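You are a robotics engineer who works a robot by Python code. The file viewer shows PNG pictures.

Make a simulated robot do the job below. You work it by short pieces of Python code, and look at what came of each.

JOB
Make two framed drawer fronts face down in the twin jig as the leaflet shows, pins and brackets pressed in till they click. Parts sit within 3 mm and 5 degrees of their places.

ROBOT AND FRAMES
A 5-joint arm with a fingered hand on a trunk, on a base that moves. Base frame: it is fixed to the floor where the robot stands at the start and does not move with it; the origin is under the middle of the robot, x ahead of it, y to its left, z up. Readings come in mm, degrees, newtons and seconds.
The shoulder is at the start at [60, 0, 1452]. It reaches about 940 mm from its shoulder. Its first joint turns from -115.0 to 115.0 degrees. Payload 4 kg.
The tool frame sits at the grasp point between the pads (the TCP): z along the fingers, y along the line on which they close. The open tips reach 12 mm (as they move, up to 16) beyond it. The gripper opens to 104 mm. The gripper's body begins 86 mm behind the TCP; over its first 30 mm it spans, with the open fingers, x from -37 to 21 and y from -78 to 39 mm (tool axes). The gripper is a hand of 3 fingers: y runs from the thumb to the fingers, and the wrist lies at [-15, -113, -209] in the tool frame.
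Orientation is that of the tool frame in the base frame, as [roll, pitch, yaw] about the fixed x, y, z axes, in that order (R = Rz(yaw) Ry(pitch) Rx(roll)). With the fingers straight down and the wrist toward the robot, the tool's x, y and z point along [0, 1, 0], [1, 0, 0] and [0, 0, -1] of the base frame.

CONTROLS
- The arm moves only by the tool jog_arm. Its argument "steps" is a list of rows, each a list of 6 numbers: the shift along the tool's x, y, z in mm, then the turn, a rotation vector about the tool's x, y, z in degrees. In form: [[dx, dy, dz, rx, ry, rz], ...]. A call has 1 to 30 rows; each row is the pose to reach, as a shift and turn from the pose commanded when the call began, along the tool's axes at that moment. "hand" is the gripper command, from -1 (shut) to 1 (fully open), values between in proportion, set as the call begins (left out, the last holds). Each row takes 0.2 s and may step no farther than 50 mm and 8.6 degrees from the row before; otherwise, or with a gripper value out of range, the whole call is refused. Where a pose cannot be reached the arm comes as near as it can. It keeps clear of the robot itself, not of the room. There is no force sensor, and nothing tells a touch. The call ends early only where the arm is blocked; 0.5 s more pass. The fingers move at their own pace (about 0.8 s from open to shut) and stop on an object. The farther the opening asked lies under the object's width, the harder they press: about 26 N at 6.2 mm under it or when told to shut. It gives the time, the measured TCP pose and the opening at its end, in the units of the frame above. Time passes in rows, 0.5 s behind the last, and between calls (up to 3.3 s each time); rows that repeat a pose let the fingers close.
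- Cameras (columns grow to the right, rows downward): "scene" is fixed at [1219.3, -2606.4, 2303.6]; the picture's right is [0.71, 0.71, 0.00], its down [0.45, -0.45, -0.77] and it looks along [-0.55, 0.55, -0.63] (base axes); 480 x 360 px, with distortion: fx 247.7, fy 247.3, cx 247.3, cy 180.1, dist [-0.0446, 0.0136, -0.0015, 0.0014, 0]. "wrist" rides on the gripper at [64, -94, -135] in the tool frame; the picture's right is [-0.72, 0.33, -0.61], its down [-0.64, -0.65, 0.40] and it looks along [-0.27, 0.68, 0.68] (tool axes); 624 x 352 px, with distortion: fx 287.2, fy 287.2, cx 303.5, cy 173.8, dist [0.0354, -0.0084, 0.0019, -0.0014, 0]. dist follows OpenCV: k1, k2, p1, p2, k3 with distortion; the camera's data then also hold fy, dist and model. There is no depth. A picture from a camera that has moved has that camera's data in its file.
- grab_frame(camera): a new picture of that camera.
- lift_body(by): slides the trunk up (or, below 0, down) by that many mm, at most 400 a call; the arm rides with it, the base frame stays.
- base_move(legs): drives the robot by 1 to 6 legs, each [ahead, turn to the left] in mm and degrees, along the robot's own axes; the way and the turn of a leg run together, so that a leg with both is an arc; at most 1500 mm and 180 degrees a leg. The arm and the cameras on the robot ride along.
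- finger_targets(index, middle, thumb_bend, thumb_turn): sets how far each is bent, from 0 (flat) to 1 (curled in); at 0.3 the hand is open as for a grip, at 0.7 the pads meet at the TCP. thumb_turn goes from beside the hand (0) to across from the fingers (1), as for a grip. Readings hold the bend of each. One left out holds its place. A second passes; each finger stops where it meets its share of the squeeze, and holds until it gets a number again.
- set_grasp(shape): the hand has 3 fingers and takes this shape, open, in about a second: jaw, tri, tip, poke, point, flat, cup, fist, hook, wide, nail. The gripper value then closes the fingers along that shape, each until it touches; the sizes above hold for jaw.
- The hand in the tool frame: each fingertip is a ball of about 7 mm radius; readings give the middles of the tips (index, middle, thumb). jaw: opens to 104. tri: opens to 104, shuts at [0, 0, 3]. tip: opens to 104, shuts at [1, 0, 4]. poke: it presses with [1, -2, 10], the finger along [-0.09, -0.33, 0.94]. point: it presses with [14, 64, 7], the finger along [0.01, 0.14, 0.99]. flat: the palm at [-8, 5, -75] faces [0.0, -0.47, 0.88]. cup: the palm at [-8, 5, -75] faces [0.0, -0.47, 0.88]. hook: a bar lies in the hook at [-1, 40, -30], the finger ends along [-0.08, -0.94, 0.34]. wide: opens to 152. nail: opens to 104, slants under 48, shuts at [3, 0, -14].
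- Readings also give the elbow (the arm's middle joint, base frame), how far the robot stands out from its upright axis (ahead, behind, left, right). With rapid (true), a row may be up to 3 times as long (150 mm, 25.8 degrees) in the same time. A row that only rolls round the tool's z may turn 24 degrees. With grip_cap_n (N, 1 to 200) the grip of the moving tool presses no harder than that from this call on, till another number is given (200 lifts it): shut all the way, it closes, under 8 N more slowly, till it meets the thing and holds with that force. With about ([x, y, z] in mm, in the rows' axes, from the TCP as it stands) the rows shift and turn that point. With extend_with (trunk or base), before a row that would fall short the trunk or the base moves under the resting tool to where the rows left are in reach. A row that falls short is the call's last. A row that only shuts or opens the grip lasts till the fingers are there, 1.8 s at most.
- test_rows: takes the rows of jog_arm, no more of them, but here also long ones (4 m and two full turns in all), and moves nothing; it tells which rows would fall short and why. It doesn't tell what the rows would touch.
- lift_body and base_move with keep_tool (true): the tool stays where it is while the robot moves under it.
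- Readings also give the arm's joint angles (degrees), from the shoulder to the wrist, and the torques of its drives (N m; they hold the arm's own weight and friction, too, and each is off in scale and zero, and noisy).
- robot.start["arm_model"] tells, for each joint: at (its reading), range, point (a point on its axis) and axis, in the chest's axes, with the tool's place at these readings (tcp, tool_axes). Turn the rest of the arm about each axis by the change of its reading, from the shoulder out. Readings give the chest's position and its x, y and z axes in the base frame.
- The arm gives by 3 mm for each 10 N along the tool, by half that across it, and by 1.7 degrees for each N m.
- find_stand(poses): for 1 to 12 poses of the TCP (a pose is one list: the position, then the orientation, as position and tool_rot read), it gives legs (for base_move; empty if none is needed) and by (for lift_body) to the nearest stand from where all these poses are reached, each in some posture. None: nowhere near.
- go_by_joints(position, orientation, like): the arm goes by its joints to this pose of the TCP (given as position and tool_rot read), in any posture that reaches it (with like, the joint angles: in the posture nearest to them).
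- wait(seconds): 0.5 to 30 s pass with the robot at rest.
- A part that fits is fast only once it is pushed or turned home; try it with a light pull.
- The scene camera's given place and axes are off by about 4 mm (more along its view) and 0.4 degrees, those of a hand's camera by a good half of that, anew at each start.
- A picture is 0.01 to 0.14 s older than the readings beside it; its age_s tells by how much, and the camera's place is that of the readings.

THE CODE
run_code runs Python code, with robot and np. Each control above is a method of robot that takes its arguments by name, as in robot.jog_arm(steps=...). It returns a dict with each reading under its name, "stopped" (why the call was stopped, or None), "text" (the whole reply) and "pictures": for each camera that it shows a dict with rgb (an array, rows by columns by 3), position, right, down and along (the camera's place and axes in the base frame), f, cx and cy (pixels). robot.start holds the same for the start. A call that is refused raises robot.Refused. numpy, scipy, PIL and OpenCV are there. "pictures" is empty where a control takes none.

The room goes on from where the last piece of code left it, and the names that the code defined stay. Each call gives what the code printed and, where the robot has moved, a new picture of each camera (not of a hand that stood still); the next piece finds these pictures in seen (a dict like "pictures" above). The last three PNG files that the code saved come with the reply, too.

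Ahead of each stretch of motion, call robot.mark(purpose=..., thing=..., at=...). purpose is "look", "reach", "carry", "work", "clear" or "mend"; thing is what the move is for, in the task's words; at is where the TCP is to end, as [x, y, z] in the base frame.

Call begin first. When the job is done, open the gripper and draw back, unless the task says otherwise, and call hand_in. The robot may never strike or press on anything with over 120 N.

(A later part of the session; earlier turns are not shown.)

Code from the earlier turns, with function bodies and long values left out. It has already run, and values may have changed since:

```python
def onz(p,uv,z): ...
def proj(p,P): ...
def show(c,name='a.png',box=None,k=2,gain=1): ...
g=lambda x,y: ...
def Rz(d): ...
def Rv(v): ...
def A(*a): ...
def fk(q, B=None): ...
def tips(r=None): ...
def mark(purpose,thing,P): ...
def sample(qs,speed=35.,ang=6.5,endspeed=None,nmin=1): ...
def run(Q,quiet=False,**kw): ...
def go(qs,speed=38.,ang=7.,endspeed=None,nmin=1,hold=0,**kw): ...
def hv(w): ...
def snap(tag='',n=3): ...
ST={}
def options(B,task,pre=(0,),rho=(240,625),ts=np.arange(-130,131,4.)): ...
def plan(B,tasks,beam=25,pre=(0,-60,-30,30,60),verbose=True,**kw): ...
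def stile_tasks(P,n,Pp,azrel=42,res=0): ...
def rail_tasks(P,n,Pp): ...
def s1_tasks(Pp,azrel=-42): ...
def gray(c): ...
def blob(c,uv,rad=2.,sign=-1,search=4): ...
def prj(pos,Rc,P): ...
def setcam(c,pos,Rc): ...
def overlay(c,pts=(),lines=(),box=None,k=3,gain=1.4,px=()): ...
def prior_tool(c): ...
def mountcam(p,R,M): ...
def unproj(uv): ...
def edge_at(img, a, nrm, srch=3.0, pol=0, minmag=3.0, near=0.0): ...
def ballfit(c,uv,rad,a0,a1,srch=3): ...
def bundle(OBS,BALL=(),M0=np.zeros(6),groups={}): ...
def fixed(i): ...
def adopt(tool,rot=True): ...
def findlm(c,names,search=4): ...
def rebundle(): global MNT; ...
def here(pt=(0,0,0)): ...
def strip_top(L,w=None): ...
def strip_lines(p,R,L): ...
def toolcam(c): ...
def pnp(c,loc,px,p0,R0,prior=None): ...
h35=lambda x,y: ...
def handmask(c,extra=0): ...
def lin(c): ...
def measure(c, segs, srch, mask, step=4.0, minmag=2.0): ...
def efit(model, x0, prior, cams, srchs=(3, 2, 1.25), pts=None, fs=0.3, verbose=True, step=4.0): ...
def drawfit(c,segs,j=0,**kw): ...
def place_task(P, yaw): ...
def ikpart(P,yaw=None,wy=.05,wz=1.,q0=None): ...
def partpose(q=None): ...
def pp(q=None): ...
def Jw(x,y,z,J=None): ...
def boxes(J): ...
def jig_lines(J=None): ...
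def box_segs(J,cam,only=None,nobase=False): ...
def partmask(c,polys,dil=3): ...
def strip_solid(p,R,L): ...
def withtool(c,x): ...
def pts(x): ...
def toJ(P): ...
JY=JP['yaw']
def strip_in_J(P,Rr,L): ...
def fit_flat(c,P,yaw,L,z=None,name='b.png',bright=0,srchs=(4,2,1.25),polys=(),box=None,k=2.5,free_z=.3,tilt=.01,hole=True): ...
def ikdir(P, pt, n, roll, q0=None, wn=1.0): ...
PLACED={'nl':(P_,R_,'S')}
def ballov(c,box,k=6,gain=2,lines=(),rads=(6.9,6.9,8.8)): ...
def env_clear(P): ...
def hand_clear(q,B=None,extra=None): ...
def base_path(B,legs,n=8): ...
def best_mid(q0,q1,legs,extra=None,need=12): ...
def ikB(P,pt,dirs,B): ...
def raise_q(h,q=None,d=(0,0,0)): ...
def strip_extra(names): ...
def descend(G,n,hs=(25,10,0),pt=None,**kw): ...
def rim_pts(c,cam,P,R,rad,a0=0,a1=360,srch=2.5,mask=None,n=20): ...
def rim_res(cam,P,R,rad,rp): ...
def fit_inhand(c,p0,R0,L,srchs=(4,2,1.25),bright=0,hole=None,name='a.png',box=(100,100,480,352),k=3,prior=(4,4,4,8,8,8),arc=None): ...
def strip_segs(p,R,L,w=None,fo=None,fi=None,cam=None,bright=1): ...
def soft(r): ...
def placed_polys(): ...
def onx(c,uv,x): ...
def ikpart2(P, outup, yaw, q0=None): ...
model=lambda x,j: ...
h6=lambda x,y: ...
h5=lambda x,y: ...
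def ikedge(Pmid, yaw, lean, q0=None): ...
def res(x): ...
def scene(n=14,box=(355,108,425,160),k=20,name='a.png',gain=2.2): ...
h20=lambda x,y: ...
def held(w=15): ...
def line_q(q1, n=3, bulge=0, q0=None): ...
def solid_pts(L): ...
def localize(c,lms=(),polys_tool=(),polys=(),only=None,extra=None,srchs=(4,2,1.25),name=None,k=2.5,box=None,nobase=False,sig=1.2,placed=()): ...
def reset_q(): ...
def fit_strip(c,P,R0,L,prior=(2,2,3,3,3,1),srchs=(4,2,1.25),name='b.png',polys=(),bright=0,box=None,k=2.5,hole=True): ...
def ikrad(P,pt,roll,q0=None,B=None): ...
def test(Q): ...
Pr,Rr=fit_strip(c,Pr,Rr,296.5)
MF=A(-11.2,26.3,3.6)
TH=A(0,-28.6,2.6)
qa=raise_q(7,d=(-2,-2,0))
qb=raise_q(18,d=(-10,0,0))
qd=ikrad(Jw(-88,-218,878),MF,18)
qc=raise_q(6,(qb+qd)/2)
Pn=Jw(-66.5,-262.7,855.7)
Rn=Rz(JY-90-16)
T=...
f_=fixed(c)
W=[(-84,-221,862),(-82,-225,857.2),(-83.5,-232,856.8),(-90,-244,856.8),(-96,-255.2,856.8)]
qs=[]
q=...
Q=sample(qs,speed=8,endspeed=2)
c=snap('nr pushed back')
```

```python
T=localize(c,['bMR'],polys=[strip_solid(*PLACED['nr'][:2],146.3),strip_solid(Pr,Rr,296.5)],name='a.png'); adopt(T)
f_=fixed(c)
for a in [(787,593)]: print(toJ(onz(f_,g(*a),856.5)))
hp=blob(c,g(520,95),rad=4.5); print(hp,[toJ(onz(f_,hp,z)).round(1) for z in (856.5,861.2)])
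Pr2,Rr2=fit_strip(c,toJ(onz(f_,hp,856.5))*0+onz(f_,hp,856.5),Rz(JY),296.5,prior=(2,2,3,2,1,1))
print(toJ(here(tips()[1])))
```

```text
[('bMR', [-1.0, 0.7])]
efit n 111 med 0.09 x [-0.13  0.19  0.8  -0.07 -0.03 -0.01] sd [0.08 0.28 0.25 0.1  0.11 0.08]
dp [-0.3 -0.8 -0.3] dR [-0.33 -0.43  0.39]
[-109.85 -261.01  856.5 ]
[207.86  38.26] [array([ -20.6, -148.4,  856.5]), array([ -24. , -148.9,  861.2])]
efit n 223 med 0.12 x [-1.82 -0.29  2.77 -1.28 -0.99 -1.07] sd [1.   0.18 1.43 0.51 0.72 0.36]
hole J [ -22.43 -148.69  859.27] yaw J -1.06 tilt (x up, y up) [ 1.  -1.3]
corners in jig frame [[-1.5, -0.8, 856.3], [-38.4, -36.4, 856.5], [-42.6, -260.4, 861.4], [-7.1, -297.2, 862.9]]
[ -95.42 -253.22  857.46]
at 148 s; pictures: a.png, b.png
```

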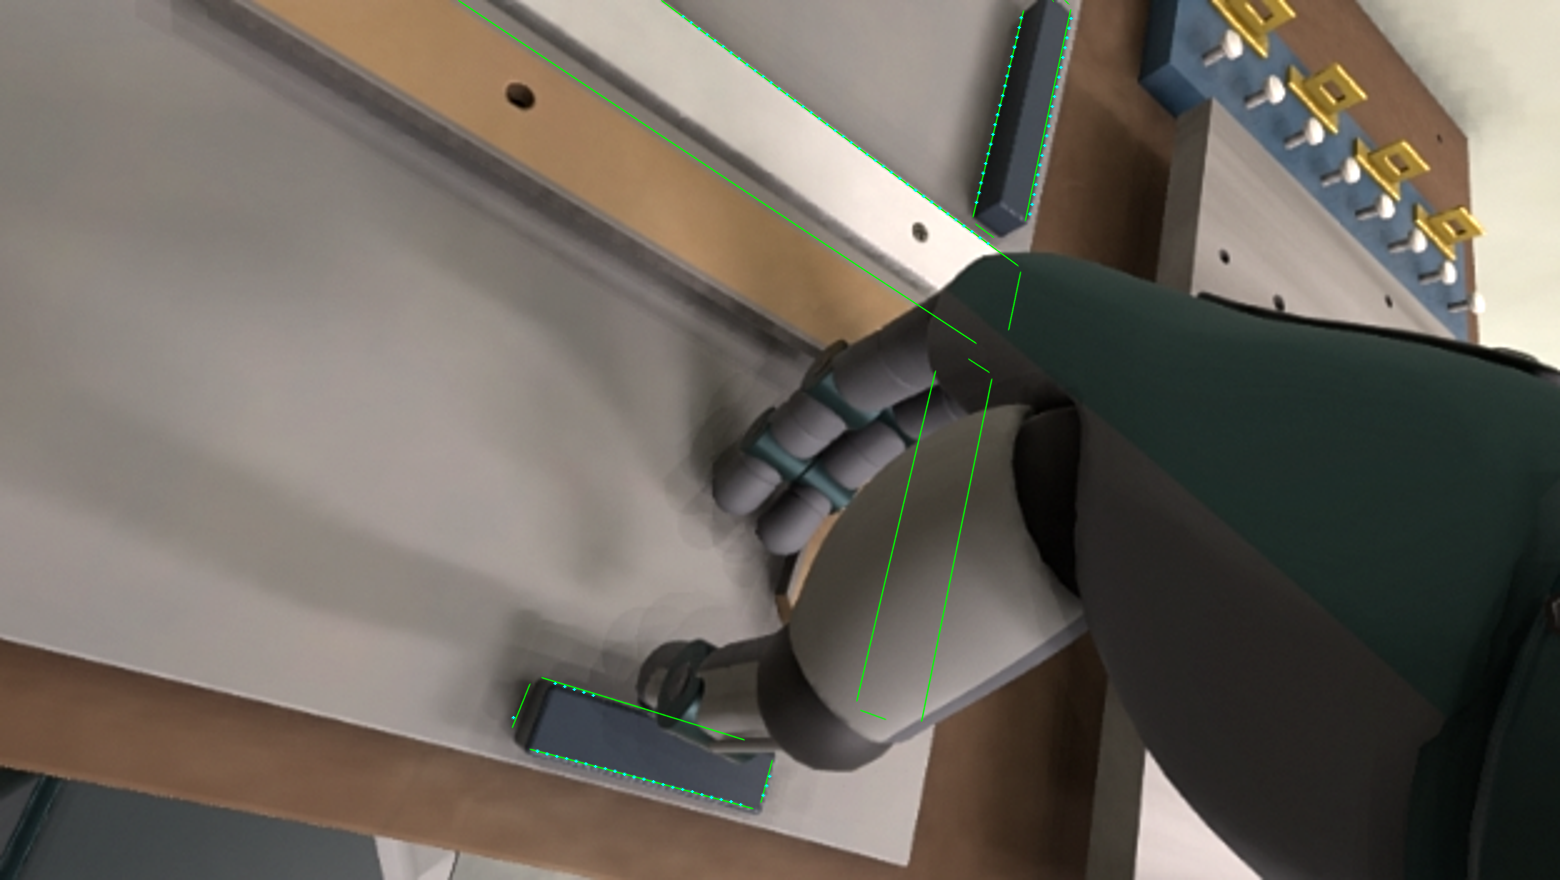

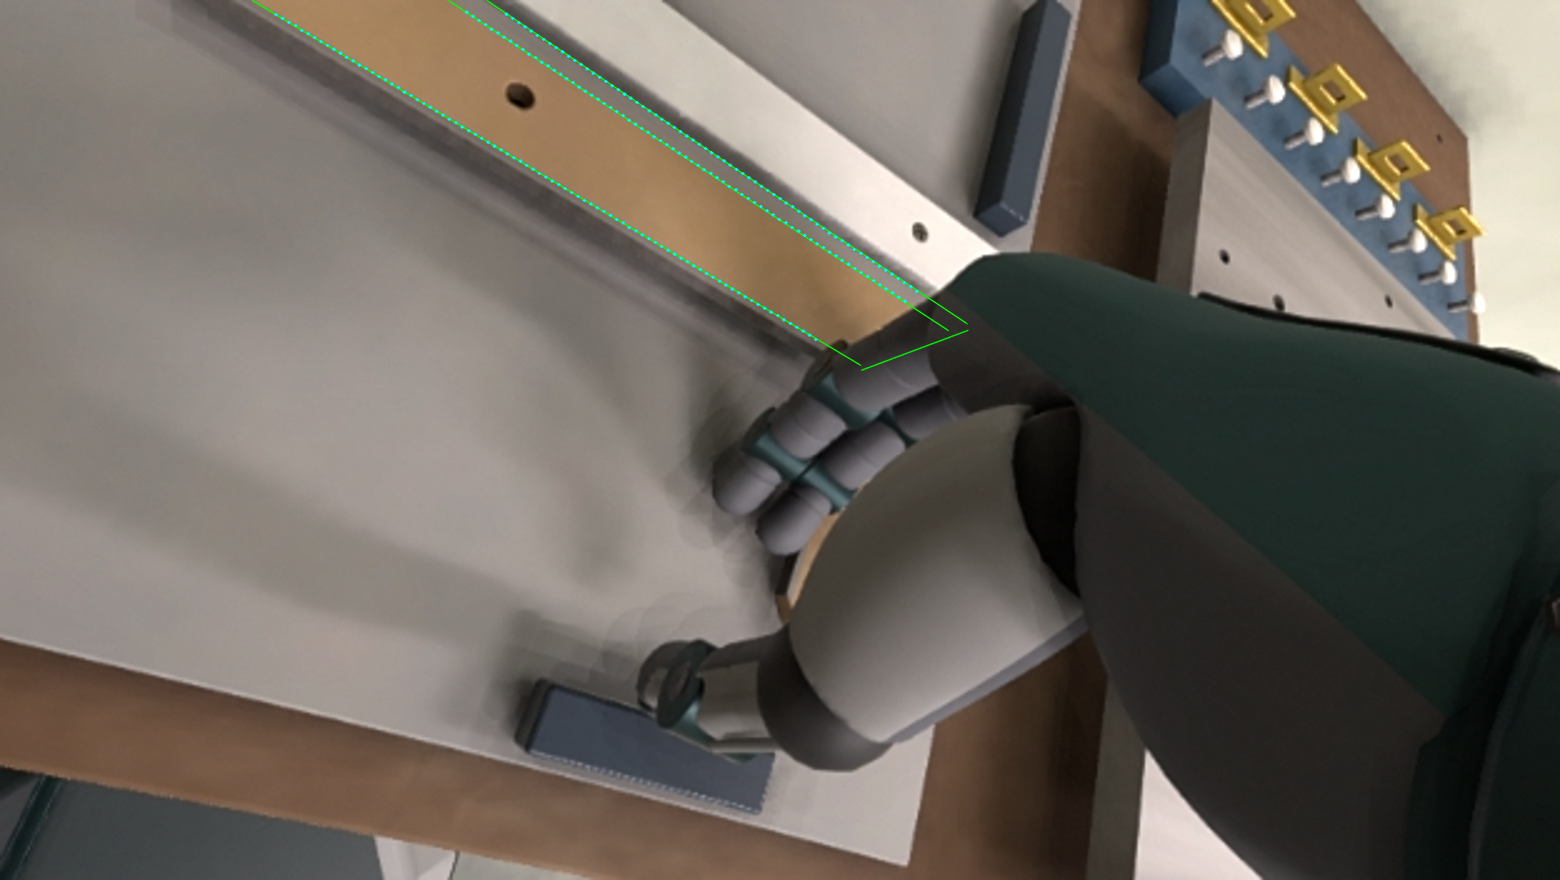

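```python
TH=A(0,-36,3.)
qa=ikrad(Jw(-95,-248,858),MF,18); qb=ikrad(Jw(-80,-240,874),MF,14,qa)
qd=ikrad(Jw(-62,-238,866),TH,-11); qc=ikrad(Jw(-92,-232,880),TH,0,qb); qe=ikrad(Jw(-59,-238,861),TH,-11.5,qd)
Q=sample([qa,qb,qc,qd,qe],speed=22,endspeed=4); test(Q)
for q in Q: p,R=fk(q); print(toJ(p+R@TH).round(1),toJ(p+R@A(-11,35,4)).round(1))
mark('mend','long strip: slide its right end to the bar',Jw(-10,-238,870))
run(Q[:3],quiet=True); run(Q[3:],hand=hv(56))
c=snap('L3 again'); print(tips()); show(c,'a.png',k=2.5,gain=1.6)
```

```text
every row is in reach
fingertips at the last pose, as now bent (base frame): [[631.0, 295.0, 871.0], [636.0, 280.0, 871.0], [585.0, 271.0, 862.0]]
[-147.6 -218.2  880.1] [ -85.1 -246.   858. ]
[-134.  -215.6  889.8] [ -69.7 -242.3  872.3]
[-115.2 -222.8  886.8] [ -49.7 -250.2  876.1]
[ -97.3 -230.3  881.4] [ -31.3 -258.4  878.1]
[ -83.5 -234.1  878.2] [ -17.4 -262.1  880.8]
[ -73.8 -236.2  875.8] [  -7.9 -264.1  882.7]
[ -67.2 -237.5  873. ] [  -1.6 -265.2  882.9]
[ -62.9 -238.   868.6] [   2.4 -265.5  880.7]
[ -61.2 -238.   864.3] [   4.  -265.3  877.1]
[ -59. -238.  861.] [   6.2 -265.3  874.2]
t 150.8 tcp [ 663.6 -106.9  869. ] read-cmd [ 0.8 -0.1 -2.1] [ 0.5  0.2 -0.4] dq [-0.1  0.7 -0.3 -0.7  0.2] w 54.9 cz 1232.5 tq [ -0.05 -14.29  -1.85  -0.7    0.15]
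[[  6.1  35.1   4.1]
 [-11.2  34.2   4.4]
 [ -1.3 -35.8   3. ]]
at 151 s; pictures: scene, wrist, a.png
```

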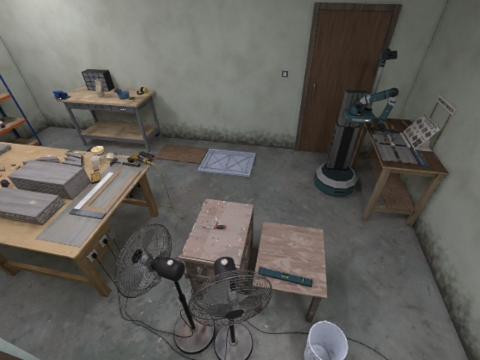

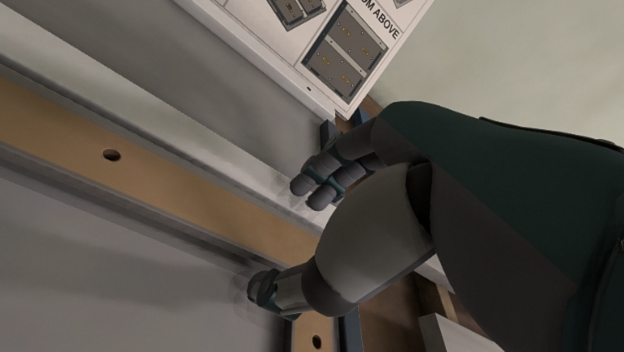

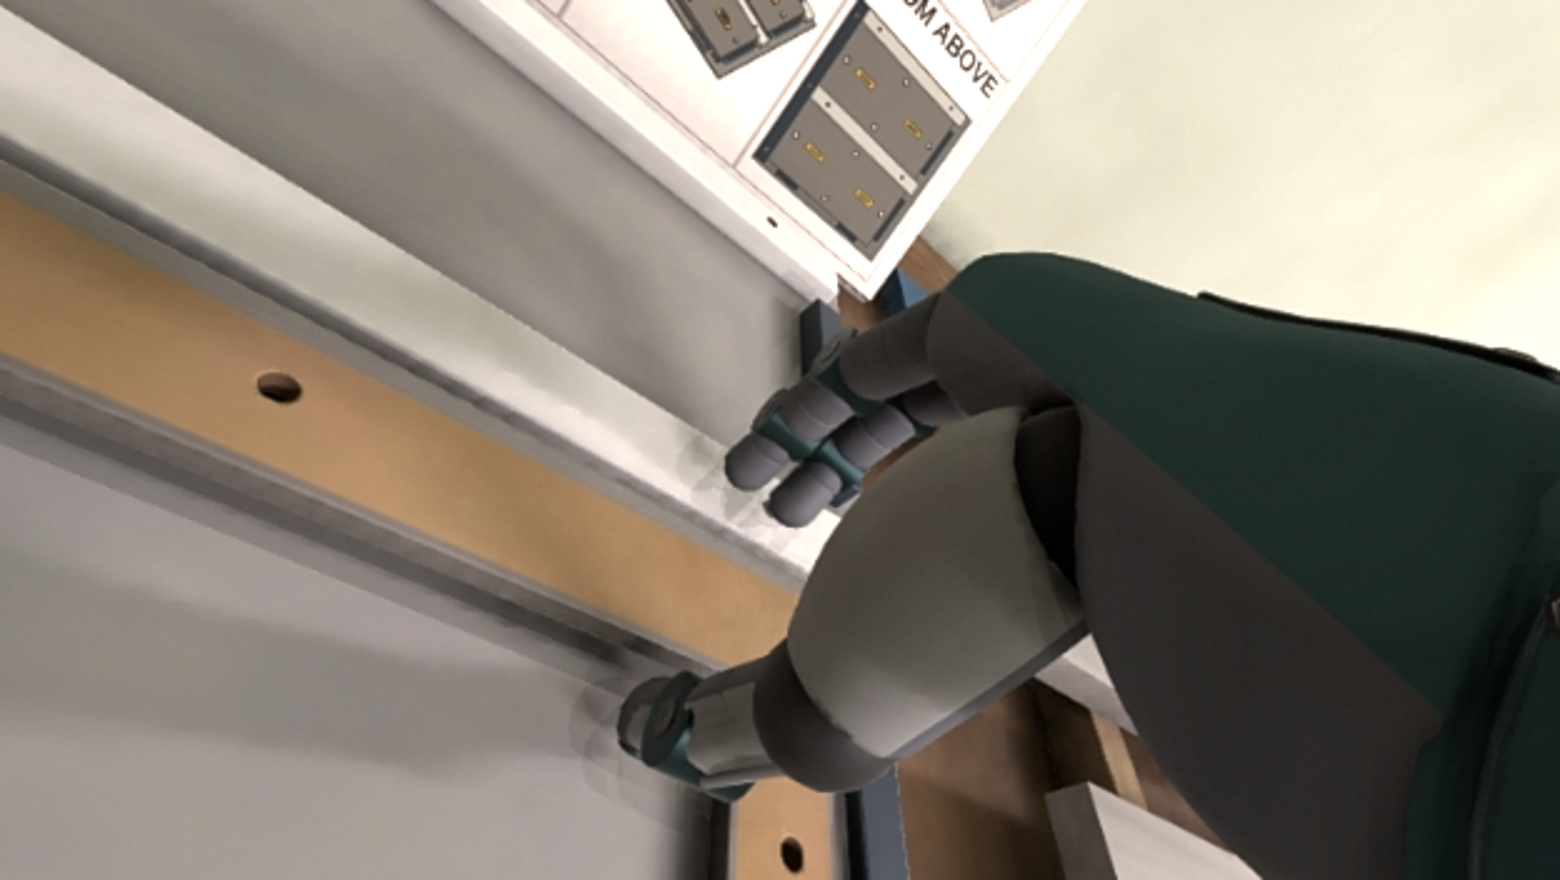

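```python
ZS=856.5
Pg=Jw(-24,-148.9,861.2); Rg=Rz(JY-2)@Rv([-1.7,0,0])
T=localize(c,['bBR'],polys=[strip_solid(*PLACED['nr'][:2],146.3),strip_solid(Pg,Rg,296.5)],name='a.png'); adopt(T)
f_=fixed(c)
hp=ballfit(c,A(*g(279,387)),7,0,360,srch=3)[0]; print(hp,[toJ(onz(f_,hp,z)).round(1) for z in (856.5,861.2)])
hs=ballfit(c,A(*g(792,854)),5.5,0,360,srch=3)[0]; print(hs,toJ(onz(f_,hs,ZS)))
Pr2,Rr2=fit_strip(c,onz(f_,hp,861.2),Rg,296.5,prior=(2,2,.3,2,.2,1))
TH=tips()[2]; print(toJ(here(TH)))
```

```text
[('bBR', [-0.1, -0.1])]
efit n 146 med 0.04 x [-0.58  0.34 -0.74 -0.05 -0.17 -0.05] sd [0.51 0.51 0.41 0.07 0.06 0.09]
dp [ 0.1 -0.8 -1.1] dR [ 0.01 -0.6  -0.08]
[111.43 154.65] [array([ -20.4, -148.1,  856.5]), array([ -24.2, -148.4,  861.2])]
[316.16 340.47] [ -73.46 -278.17  856.5 ]
efit n 330 med 0.1 x [-0.1  -0.21  0.26 -0.28 -0.19  0.41] sd [0.19 0.08 0.24 0.28 0.14 0.23]
hole J [ -24.28 -148.62  861.46] yaw J -1.59 tilt (x up, y up) [ 0.2 -2. ]
corners in jig frame [[-2.1, -1.0, 856.4], [-39.3, -36.2, 857.5], [-45.5, -260.1, 865.3], [-10.3, -297.2, 866.6]]
[ -58.64 -238.95  860.19]
at 151 s; pictures: a.png, b.png
```

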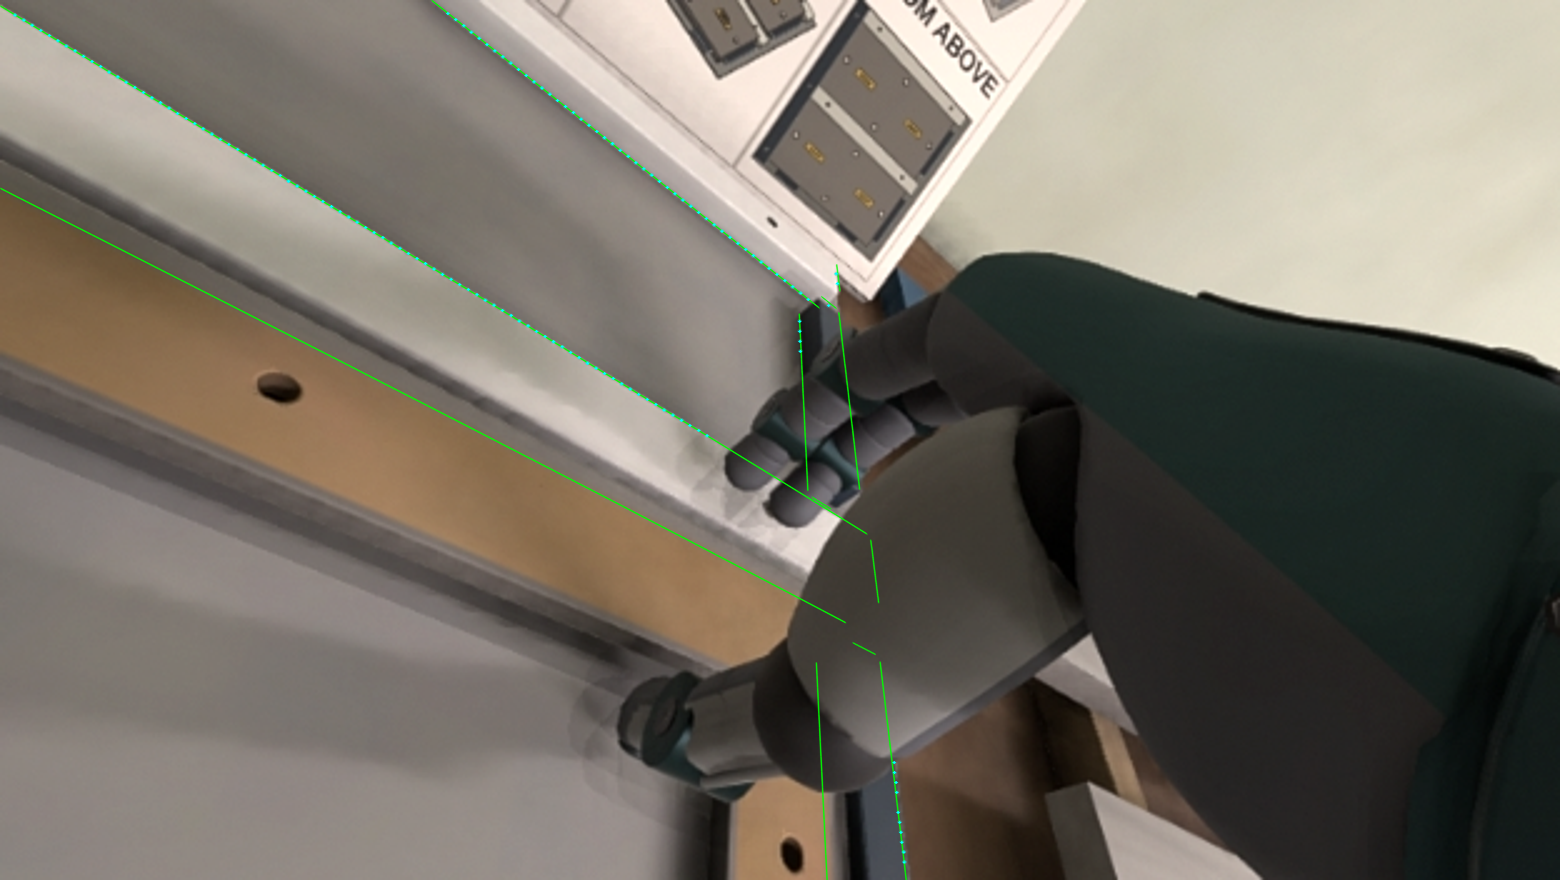

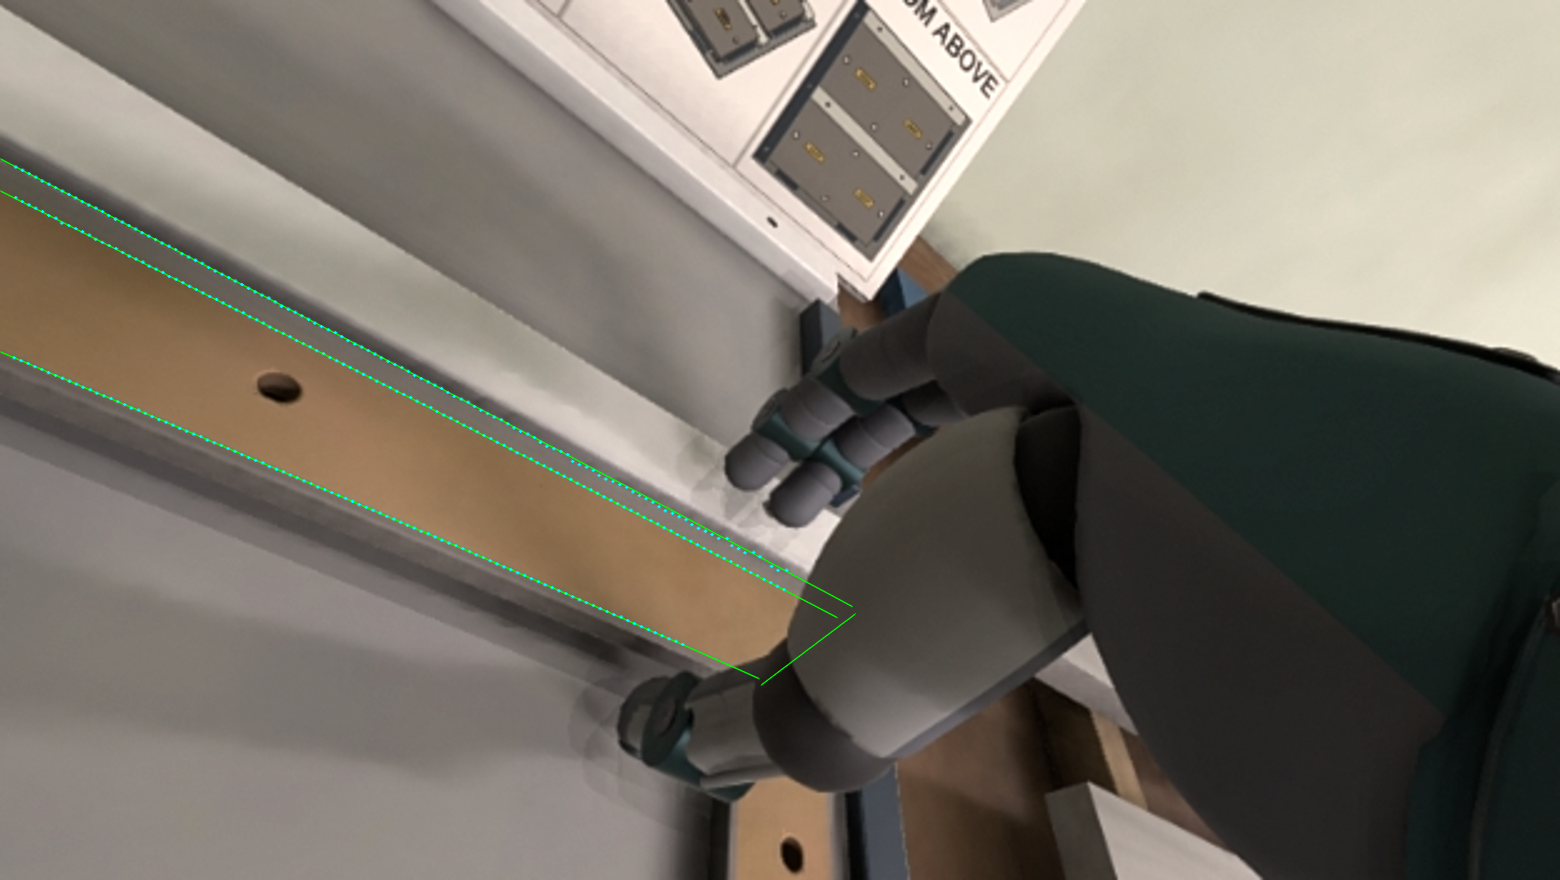

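```python
W=[(-53,-238.5,860.3),(-48.5,-235,860.3),(-44.0,-231.5,860.3)]
qs=[];q=ST['q']
for x,y,z in W: q=ikrad(Jw(x,y,z),TH,-11.5,q); qs.append(q)
go(qs,speed=4,endspeed=2)
c=snap('L3 again2'); print(tips()); show(c,'a.png',k=2.5,gain=1.6)
T=localize(c,['bBR','bMR'],polys=[strip_solid(*PLACED['nr'][:2],146.3),strip_solid(Jw(-18.4,-148.8,860),Rz(JY),296.5)]); adopt(T)
f_=fixed(c)
a=proj(f_,Jw(-18.4,-148.6,859))[0]; hp=blob(c,a,5,search=10); hp=ballfit(c,hp,7,0,360,srch=3)[0]; print(hp,[toJ(onz(f_,hp,z)).round(1) for z in (856.5,861.2)]); print(toJ(here(tips()[2])))
```

```text
t 152.6 tcp [675.9 -97.1 869.9] read-cmd [-2.   0.7 -0.5] [-0.1  0.5  0.2] dq [-0.1  0.4 -0.2 -0.4 -0.1] w 55.0 cz 1232.5 tq [ -0.17 -15.6   -2.53  -0.63   0.15]
[[  6.1  35.1   4.1]
 [-11.2  34.2   4.4]
 [ -1.3 -35.8   3. ]]
[('bBR', [-0.9, 0.0]), ('bMR', [-1.0, 0.6])]
efit n 144 med 0.07 x [ 0.39 -0.47 -0.26 -0.07 -0.19 -0.04] sd [0.47 0.51 0.39 0.08 0.06 0.09]
dp [-0.6 -1.1 -1.1] dR [-0.18 -0.41  0.02]
[126.16 172.24] [array([ -15.5, -148.9,  856.5]), array([ -19.1, -149. ,  861.2])]
[ -44.75 -231.85  860.47]
at 153 s; pictures: scene, wrist, a.png
```

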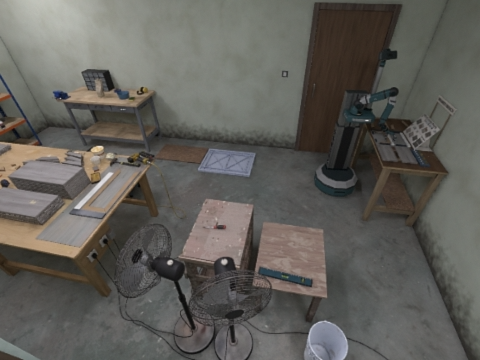

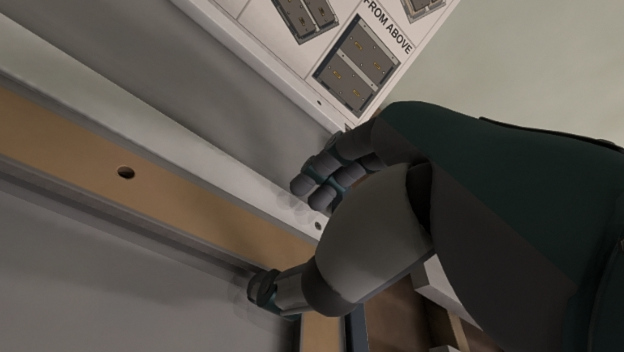

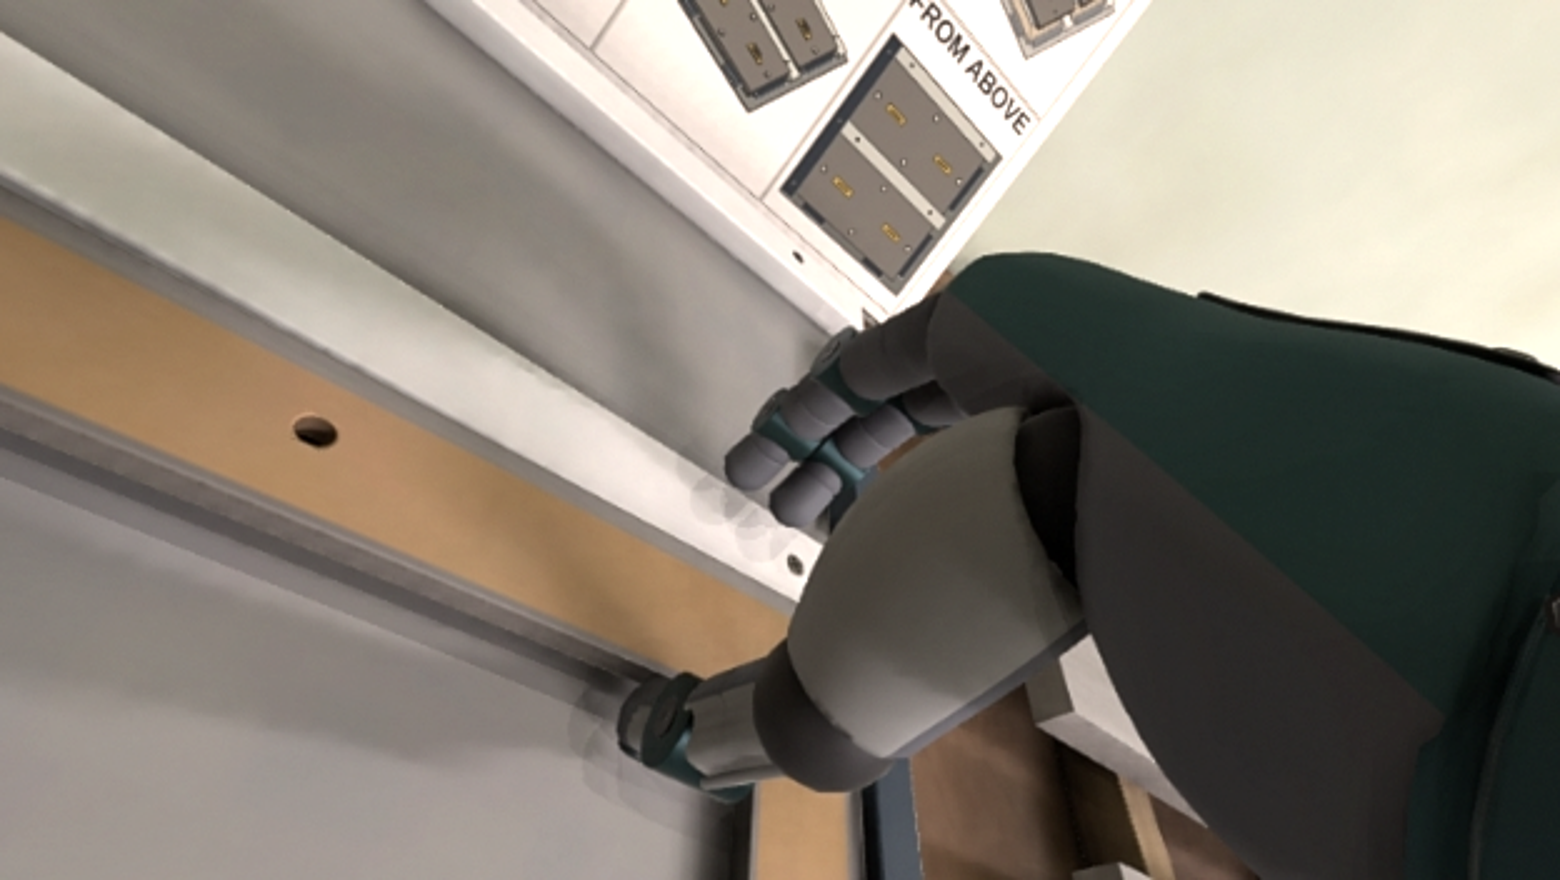

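```python
t0=toJ(here(TH)); qb=ikrad(Jw(-43.0,t0[1]+1.2,860.3),TH,-11.5)
run([(ST['q']+qb)/2,qb])
c=snap('L3 again3'); print(tips()); show(c,'a.png',k=2.5,gain=1.6)
T=localize(c,['bBR','bMR'],polys=[strip_solid(*PLACED['nr'][:2],146.3),strip_solid(Jw(-18.4,-148.8,860),Rz(JY),296.5)]); adopt(T)
f_=fixed(c)
a=proj(f_,Jw(-18.4,-148.6,859))[0]; hp=blob(c,a,5,search=10); hp=ballfit(c,hp,7,0,360,srch=3)[0]; print(hp,[toJ(onz(f_,hp,z)).round(1) for z in (856.5,861.2)]); print(toJ(here(tips()[2])))
```

```text
t 153.4 tcp [678.  -96.4 869.7] read-cmd [-0.9  0.4 -0.7] [-0.   0.4  0.2] dq [-0.1  0.4 -0.2 -0.2 -0.2] w 56.0 cz 1232.5 tq [ -0.09 -15.11  -2.88  -0.7    0.08]
[[  6.1  35.1   4.1]
 [-11.2  34.2   4.4]
 [ -0.3 -37.2   3.7]]
[('bBR', [-0.5, 0.2]), ('bMR', [2.2, 1.9])]
efit n 143 med 0.06 x [ 0.65  0.08 -0.67 -0.06 -0.22 -0.03] sd [0.47 0.52 0.4  0.08 0.06 0.09]
dp [-0.6 -1.1 -1.3] dR [-0.26 -0.25  0.17]
[127.6  174.42] [array([ -14.9, -148.9,  856.5]), array([ -18.5, -148.9,  861.2])]
[ -44.07 -229.61  859.13]
at 153 s; pictures: scene, wrist, a.png
```

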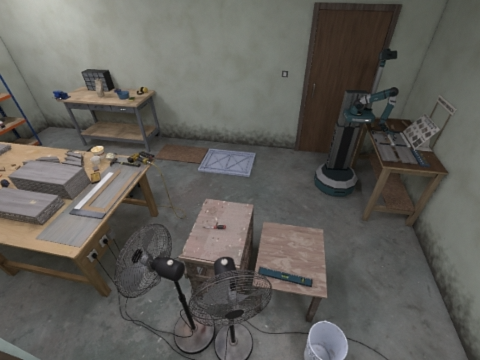

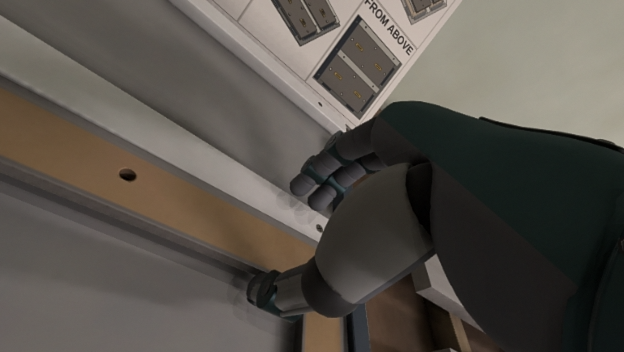

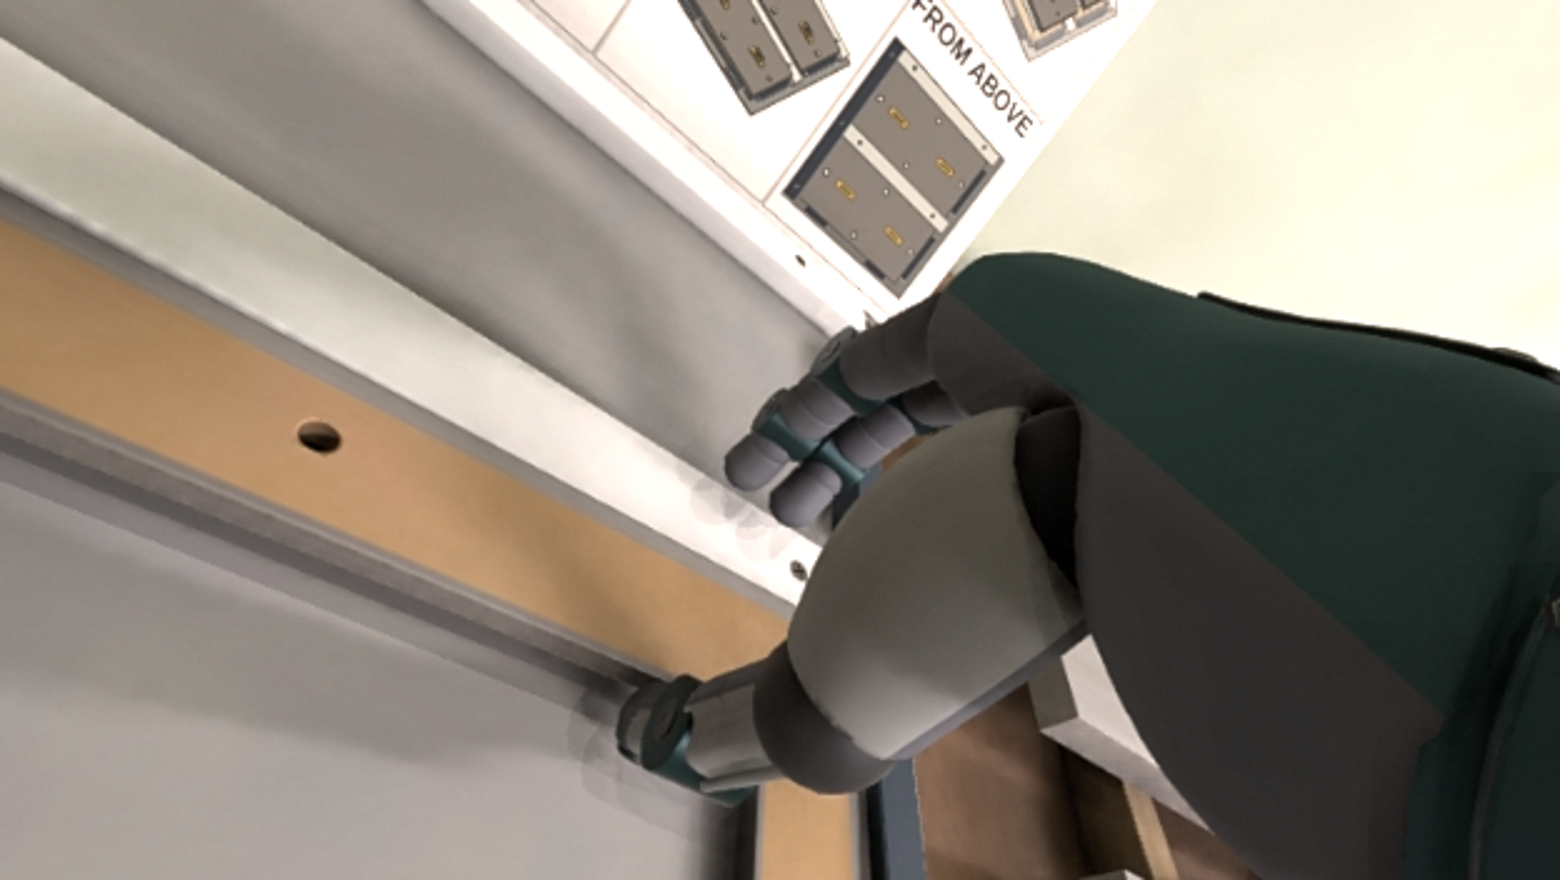

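```python
qb=ikrad(Jw(-54,-229,860.5),TH,-11.5)
mark('clear','long strip',Jw(-20,-235,868))
run([ST['q']*.7+qb*.3,qb])
c=snap('L3 again4'); print(tips()); show(c,'a.png',k=2.5,gain=1.6)
T=localize(c,['bBR'],polys=[strip_solid(*PLACED['nr'][:2],146.3),strip_solid(Jw(-18.4,-148.8,860),Rz(JY),296.5)]); adopt(T)
f_=fixed(c)
a=proj(f_,Jw(-18.4,-148.6,859))[0]; hp=blob(c,a,5,search=10); hp=ballfit(c,hp,7,0,360,srch=3)[0]; print(hp,[toJ(onz(f_,hp,z)).round(1) for z in (856.5,861.2)]); print(toJ(here(tips()[2])))
```

```text
t 154.1 tcp [667.4 -94.  869.3] read-cmd [-0.5  1.4 -1.3] [ 0.3 -0.2 -0.2] dq [-0.1  0.7 -0.3 -0.9  0. ] w 55.2 cz 1232.5 tq [  0.11 -14.34  -2.    -0.52   0.02]
[[  6.1  35.1   4.1]
 [-11.2  34.2   4.4]
 [ -0.2 -35.9   2.6]]
[('bBR', [-1.2, -0.3])]
efit n 146 med 0.04 x [ 0.12 -0.68 -0.26 -0.07 -0.19 -0.08] sd [0.5  0.53 0.39 0.07 0.06 0.09]
dp [-0.6 -1.2 -1.4] dR [-0.13 -0.67 -0.06]
[141.04 162.53] [array([ -14.6, -148.9,  856.5]), array([ -18.6, -148.9,  861.2])]
[ -53.83 -227.77  860.62]
at 154 s; pictures: scene, wrist, a.png
```

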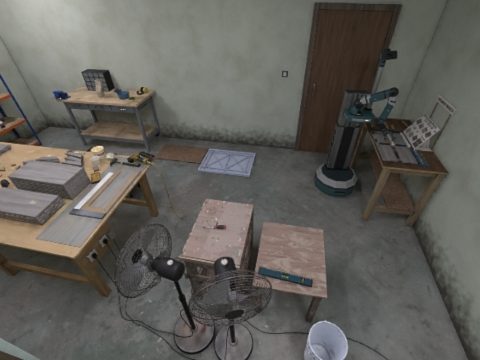

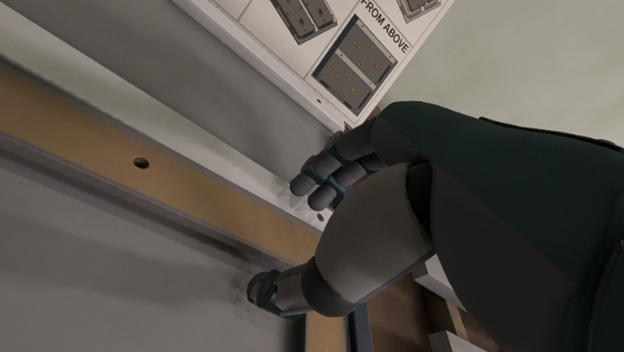

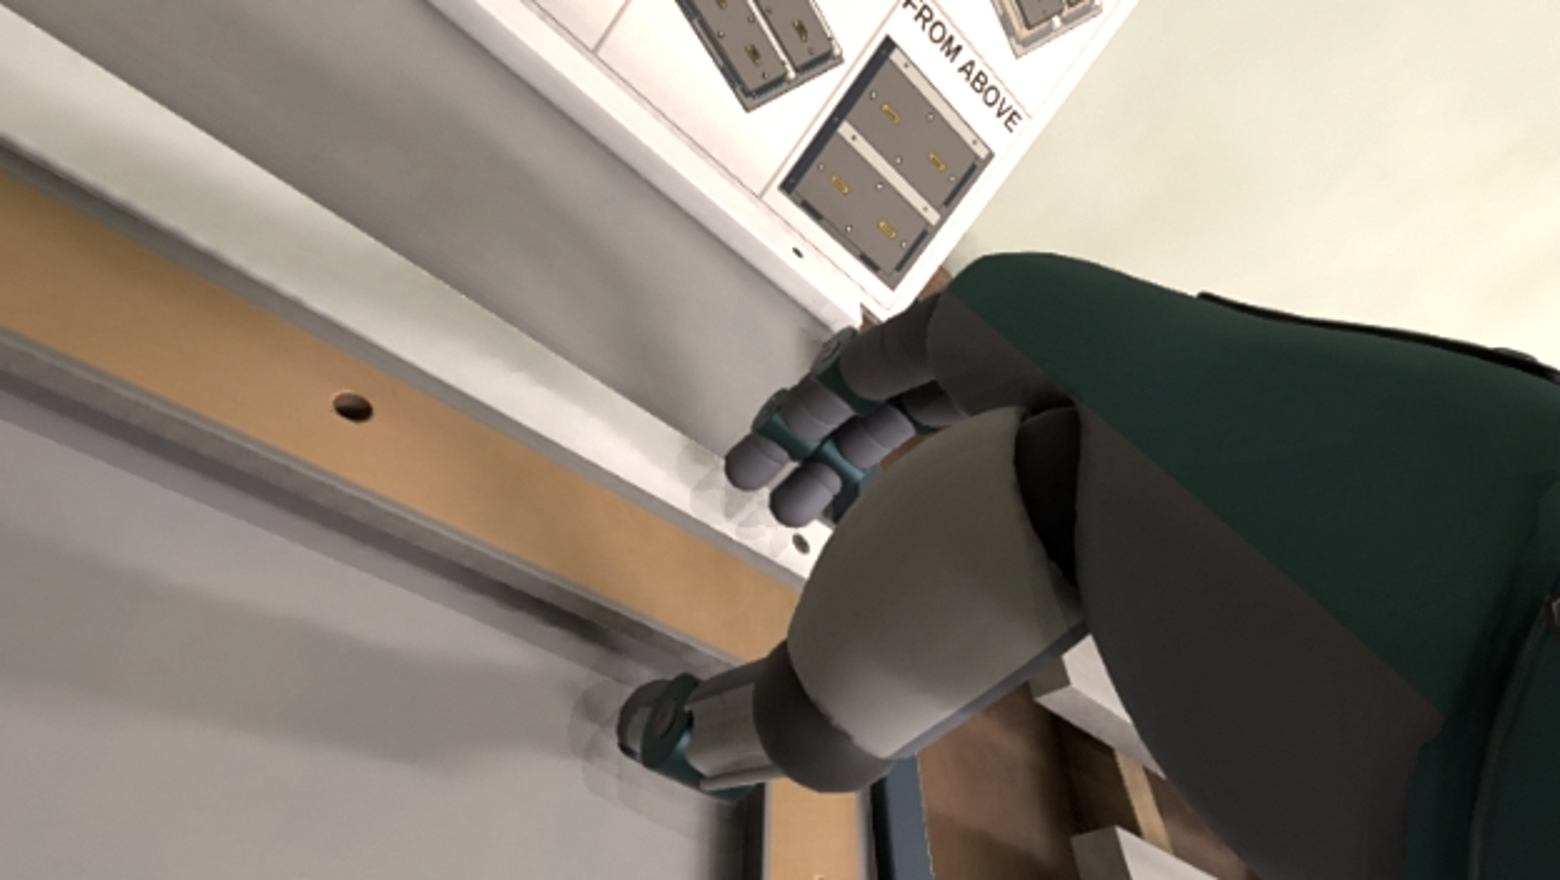

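```python
TH=tips()[2]
W=[(-54,-240,866),(-51,-264,867.5),(-42,-276,867.2),(-35,-277.5,867.0)]
qs=[];q=ST['q']
for x,y,z in W: q=ikrad(Jw(x,y,z),TH,-11,q); qs.append(q)
mark('mend','long strip: nudge its mitre toward the fence',Jw(0,-285,876))
go(qs,speed=16,endspeed=4)
c=snap('L3 again5'); print(tips()); show(c,'a.png',box=(150,150,400,352),k=5,gain=1.6)
T=localize(c,['bBR','bMR'],polys=[strip_solid(*PLACED['nr'][:2],146.3),strip_solid(Jw(-18.4,-148.8,861),Rr,296.5)]); adopt(T)
Pr2,Rr2=fit_strip(c,Jw(-18.5,-148.9,861.2),Rr,296.5,prior=(1,2,.3,.2,.5,.3)); print(toJ(here(tips()[2])))
```

```text
t 155.9 tcp [ 687.8 -147.9  875.3] read-cmd [ 0.9  0.4 -1.1] [-0.   0.5  0.4] dq [-0.1  0.5 -0.3 -0.4 -0.1] w 55.2 cz 1232.5 tq [  0.18 -15.29  -2.77  -0.64   0.06]
[[  6.1  35.1   4.1]
 [-11.2  34.2   4.4]
 [ -0.2 -35.9   2.6]]
[('bBR', [-0.7, 0.6]), ('bMR', [-0.2, 1.4])]
efit n 168 med 0.07 x [ 0.19  0.22  0.42 -0.02 -0.09 -0.02] sd [0.42 0.31 0.49 0.07 0.08 0.07]
dp [ 0.6 -1.3 -0.6] dR [-0.24 -0.36  0.24]
efit n 280 med 0.12 x [-0.16  0.11  0.32 -0.17 -0.91 -0.01] sd [0.16 0.39 0.27 0.16 0.24 0.11]
hole J [ -18.66 -148.78  861.52] yaw J -0.01 tilt (x up, y up) [-1.9 -1.8]
corners in jig frame [[-0.7, -0.6, 856.3], [-36.9, -36.8, 858.6], [-36.6, -260.8, 865.6], [-0.4, -297.0, 865.6]]
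[ -33.94 -277.79  867.97]
at 156 s; pictures: scene, wrist, a.png, b.png
```

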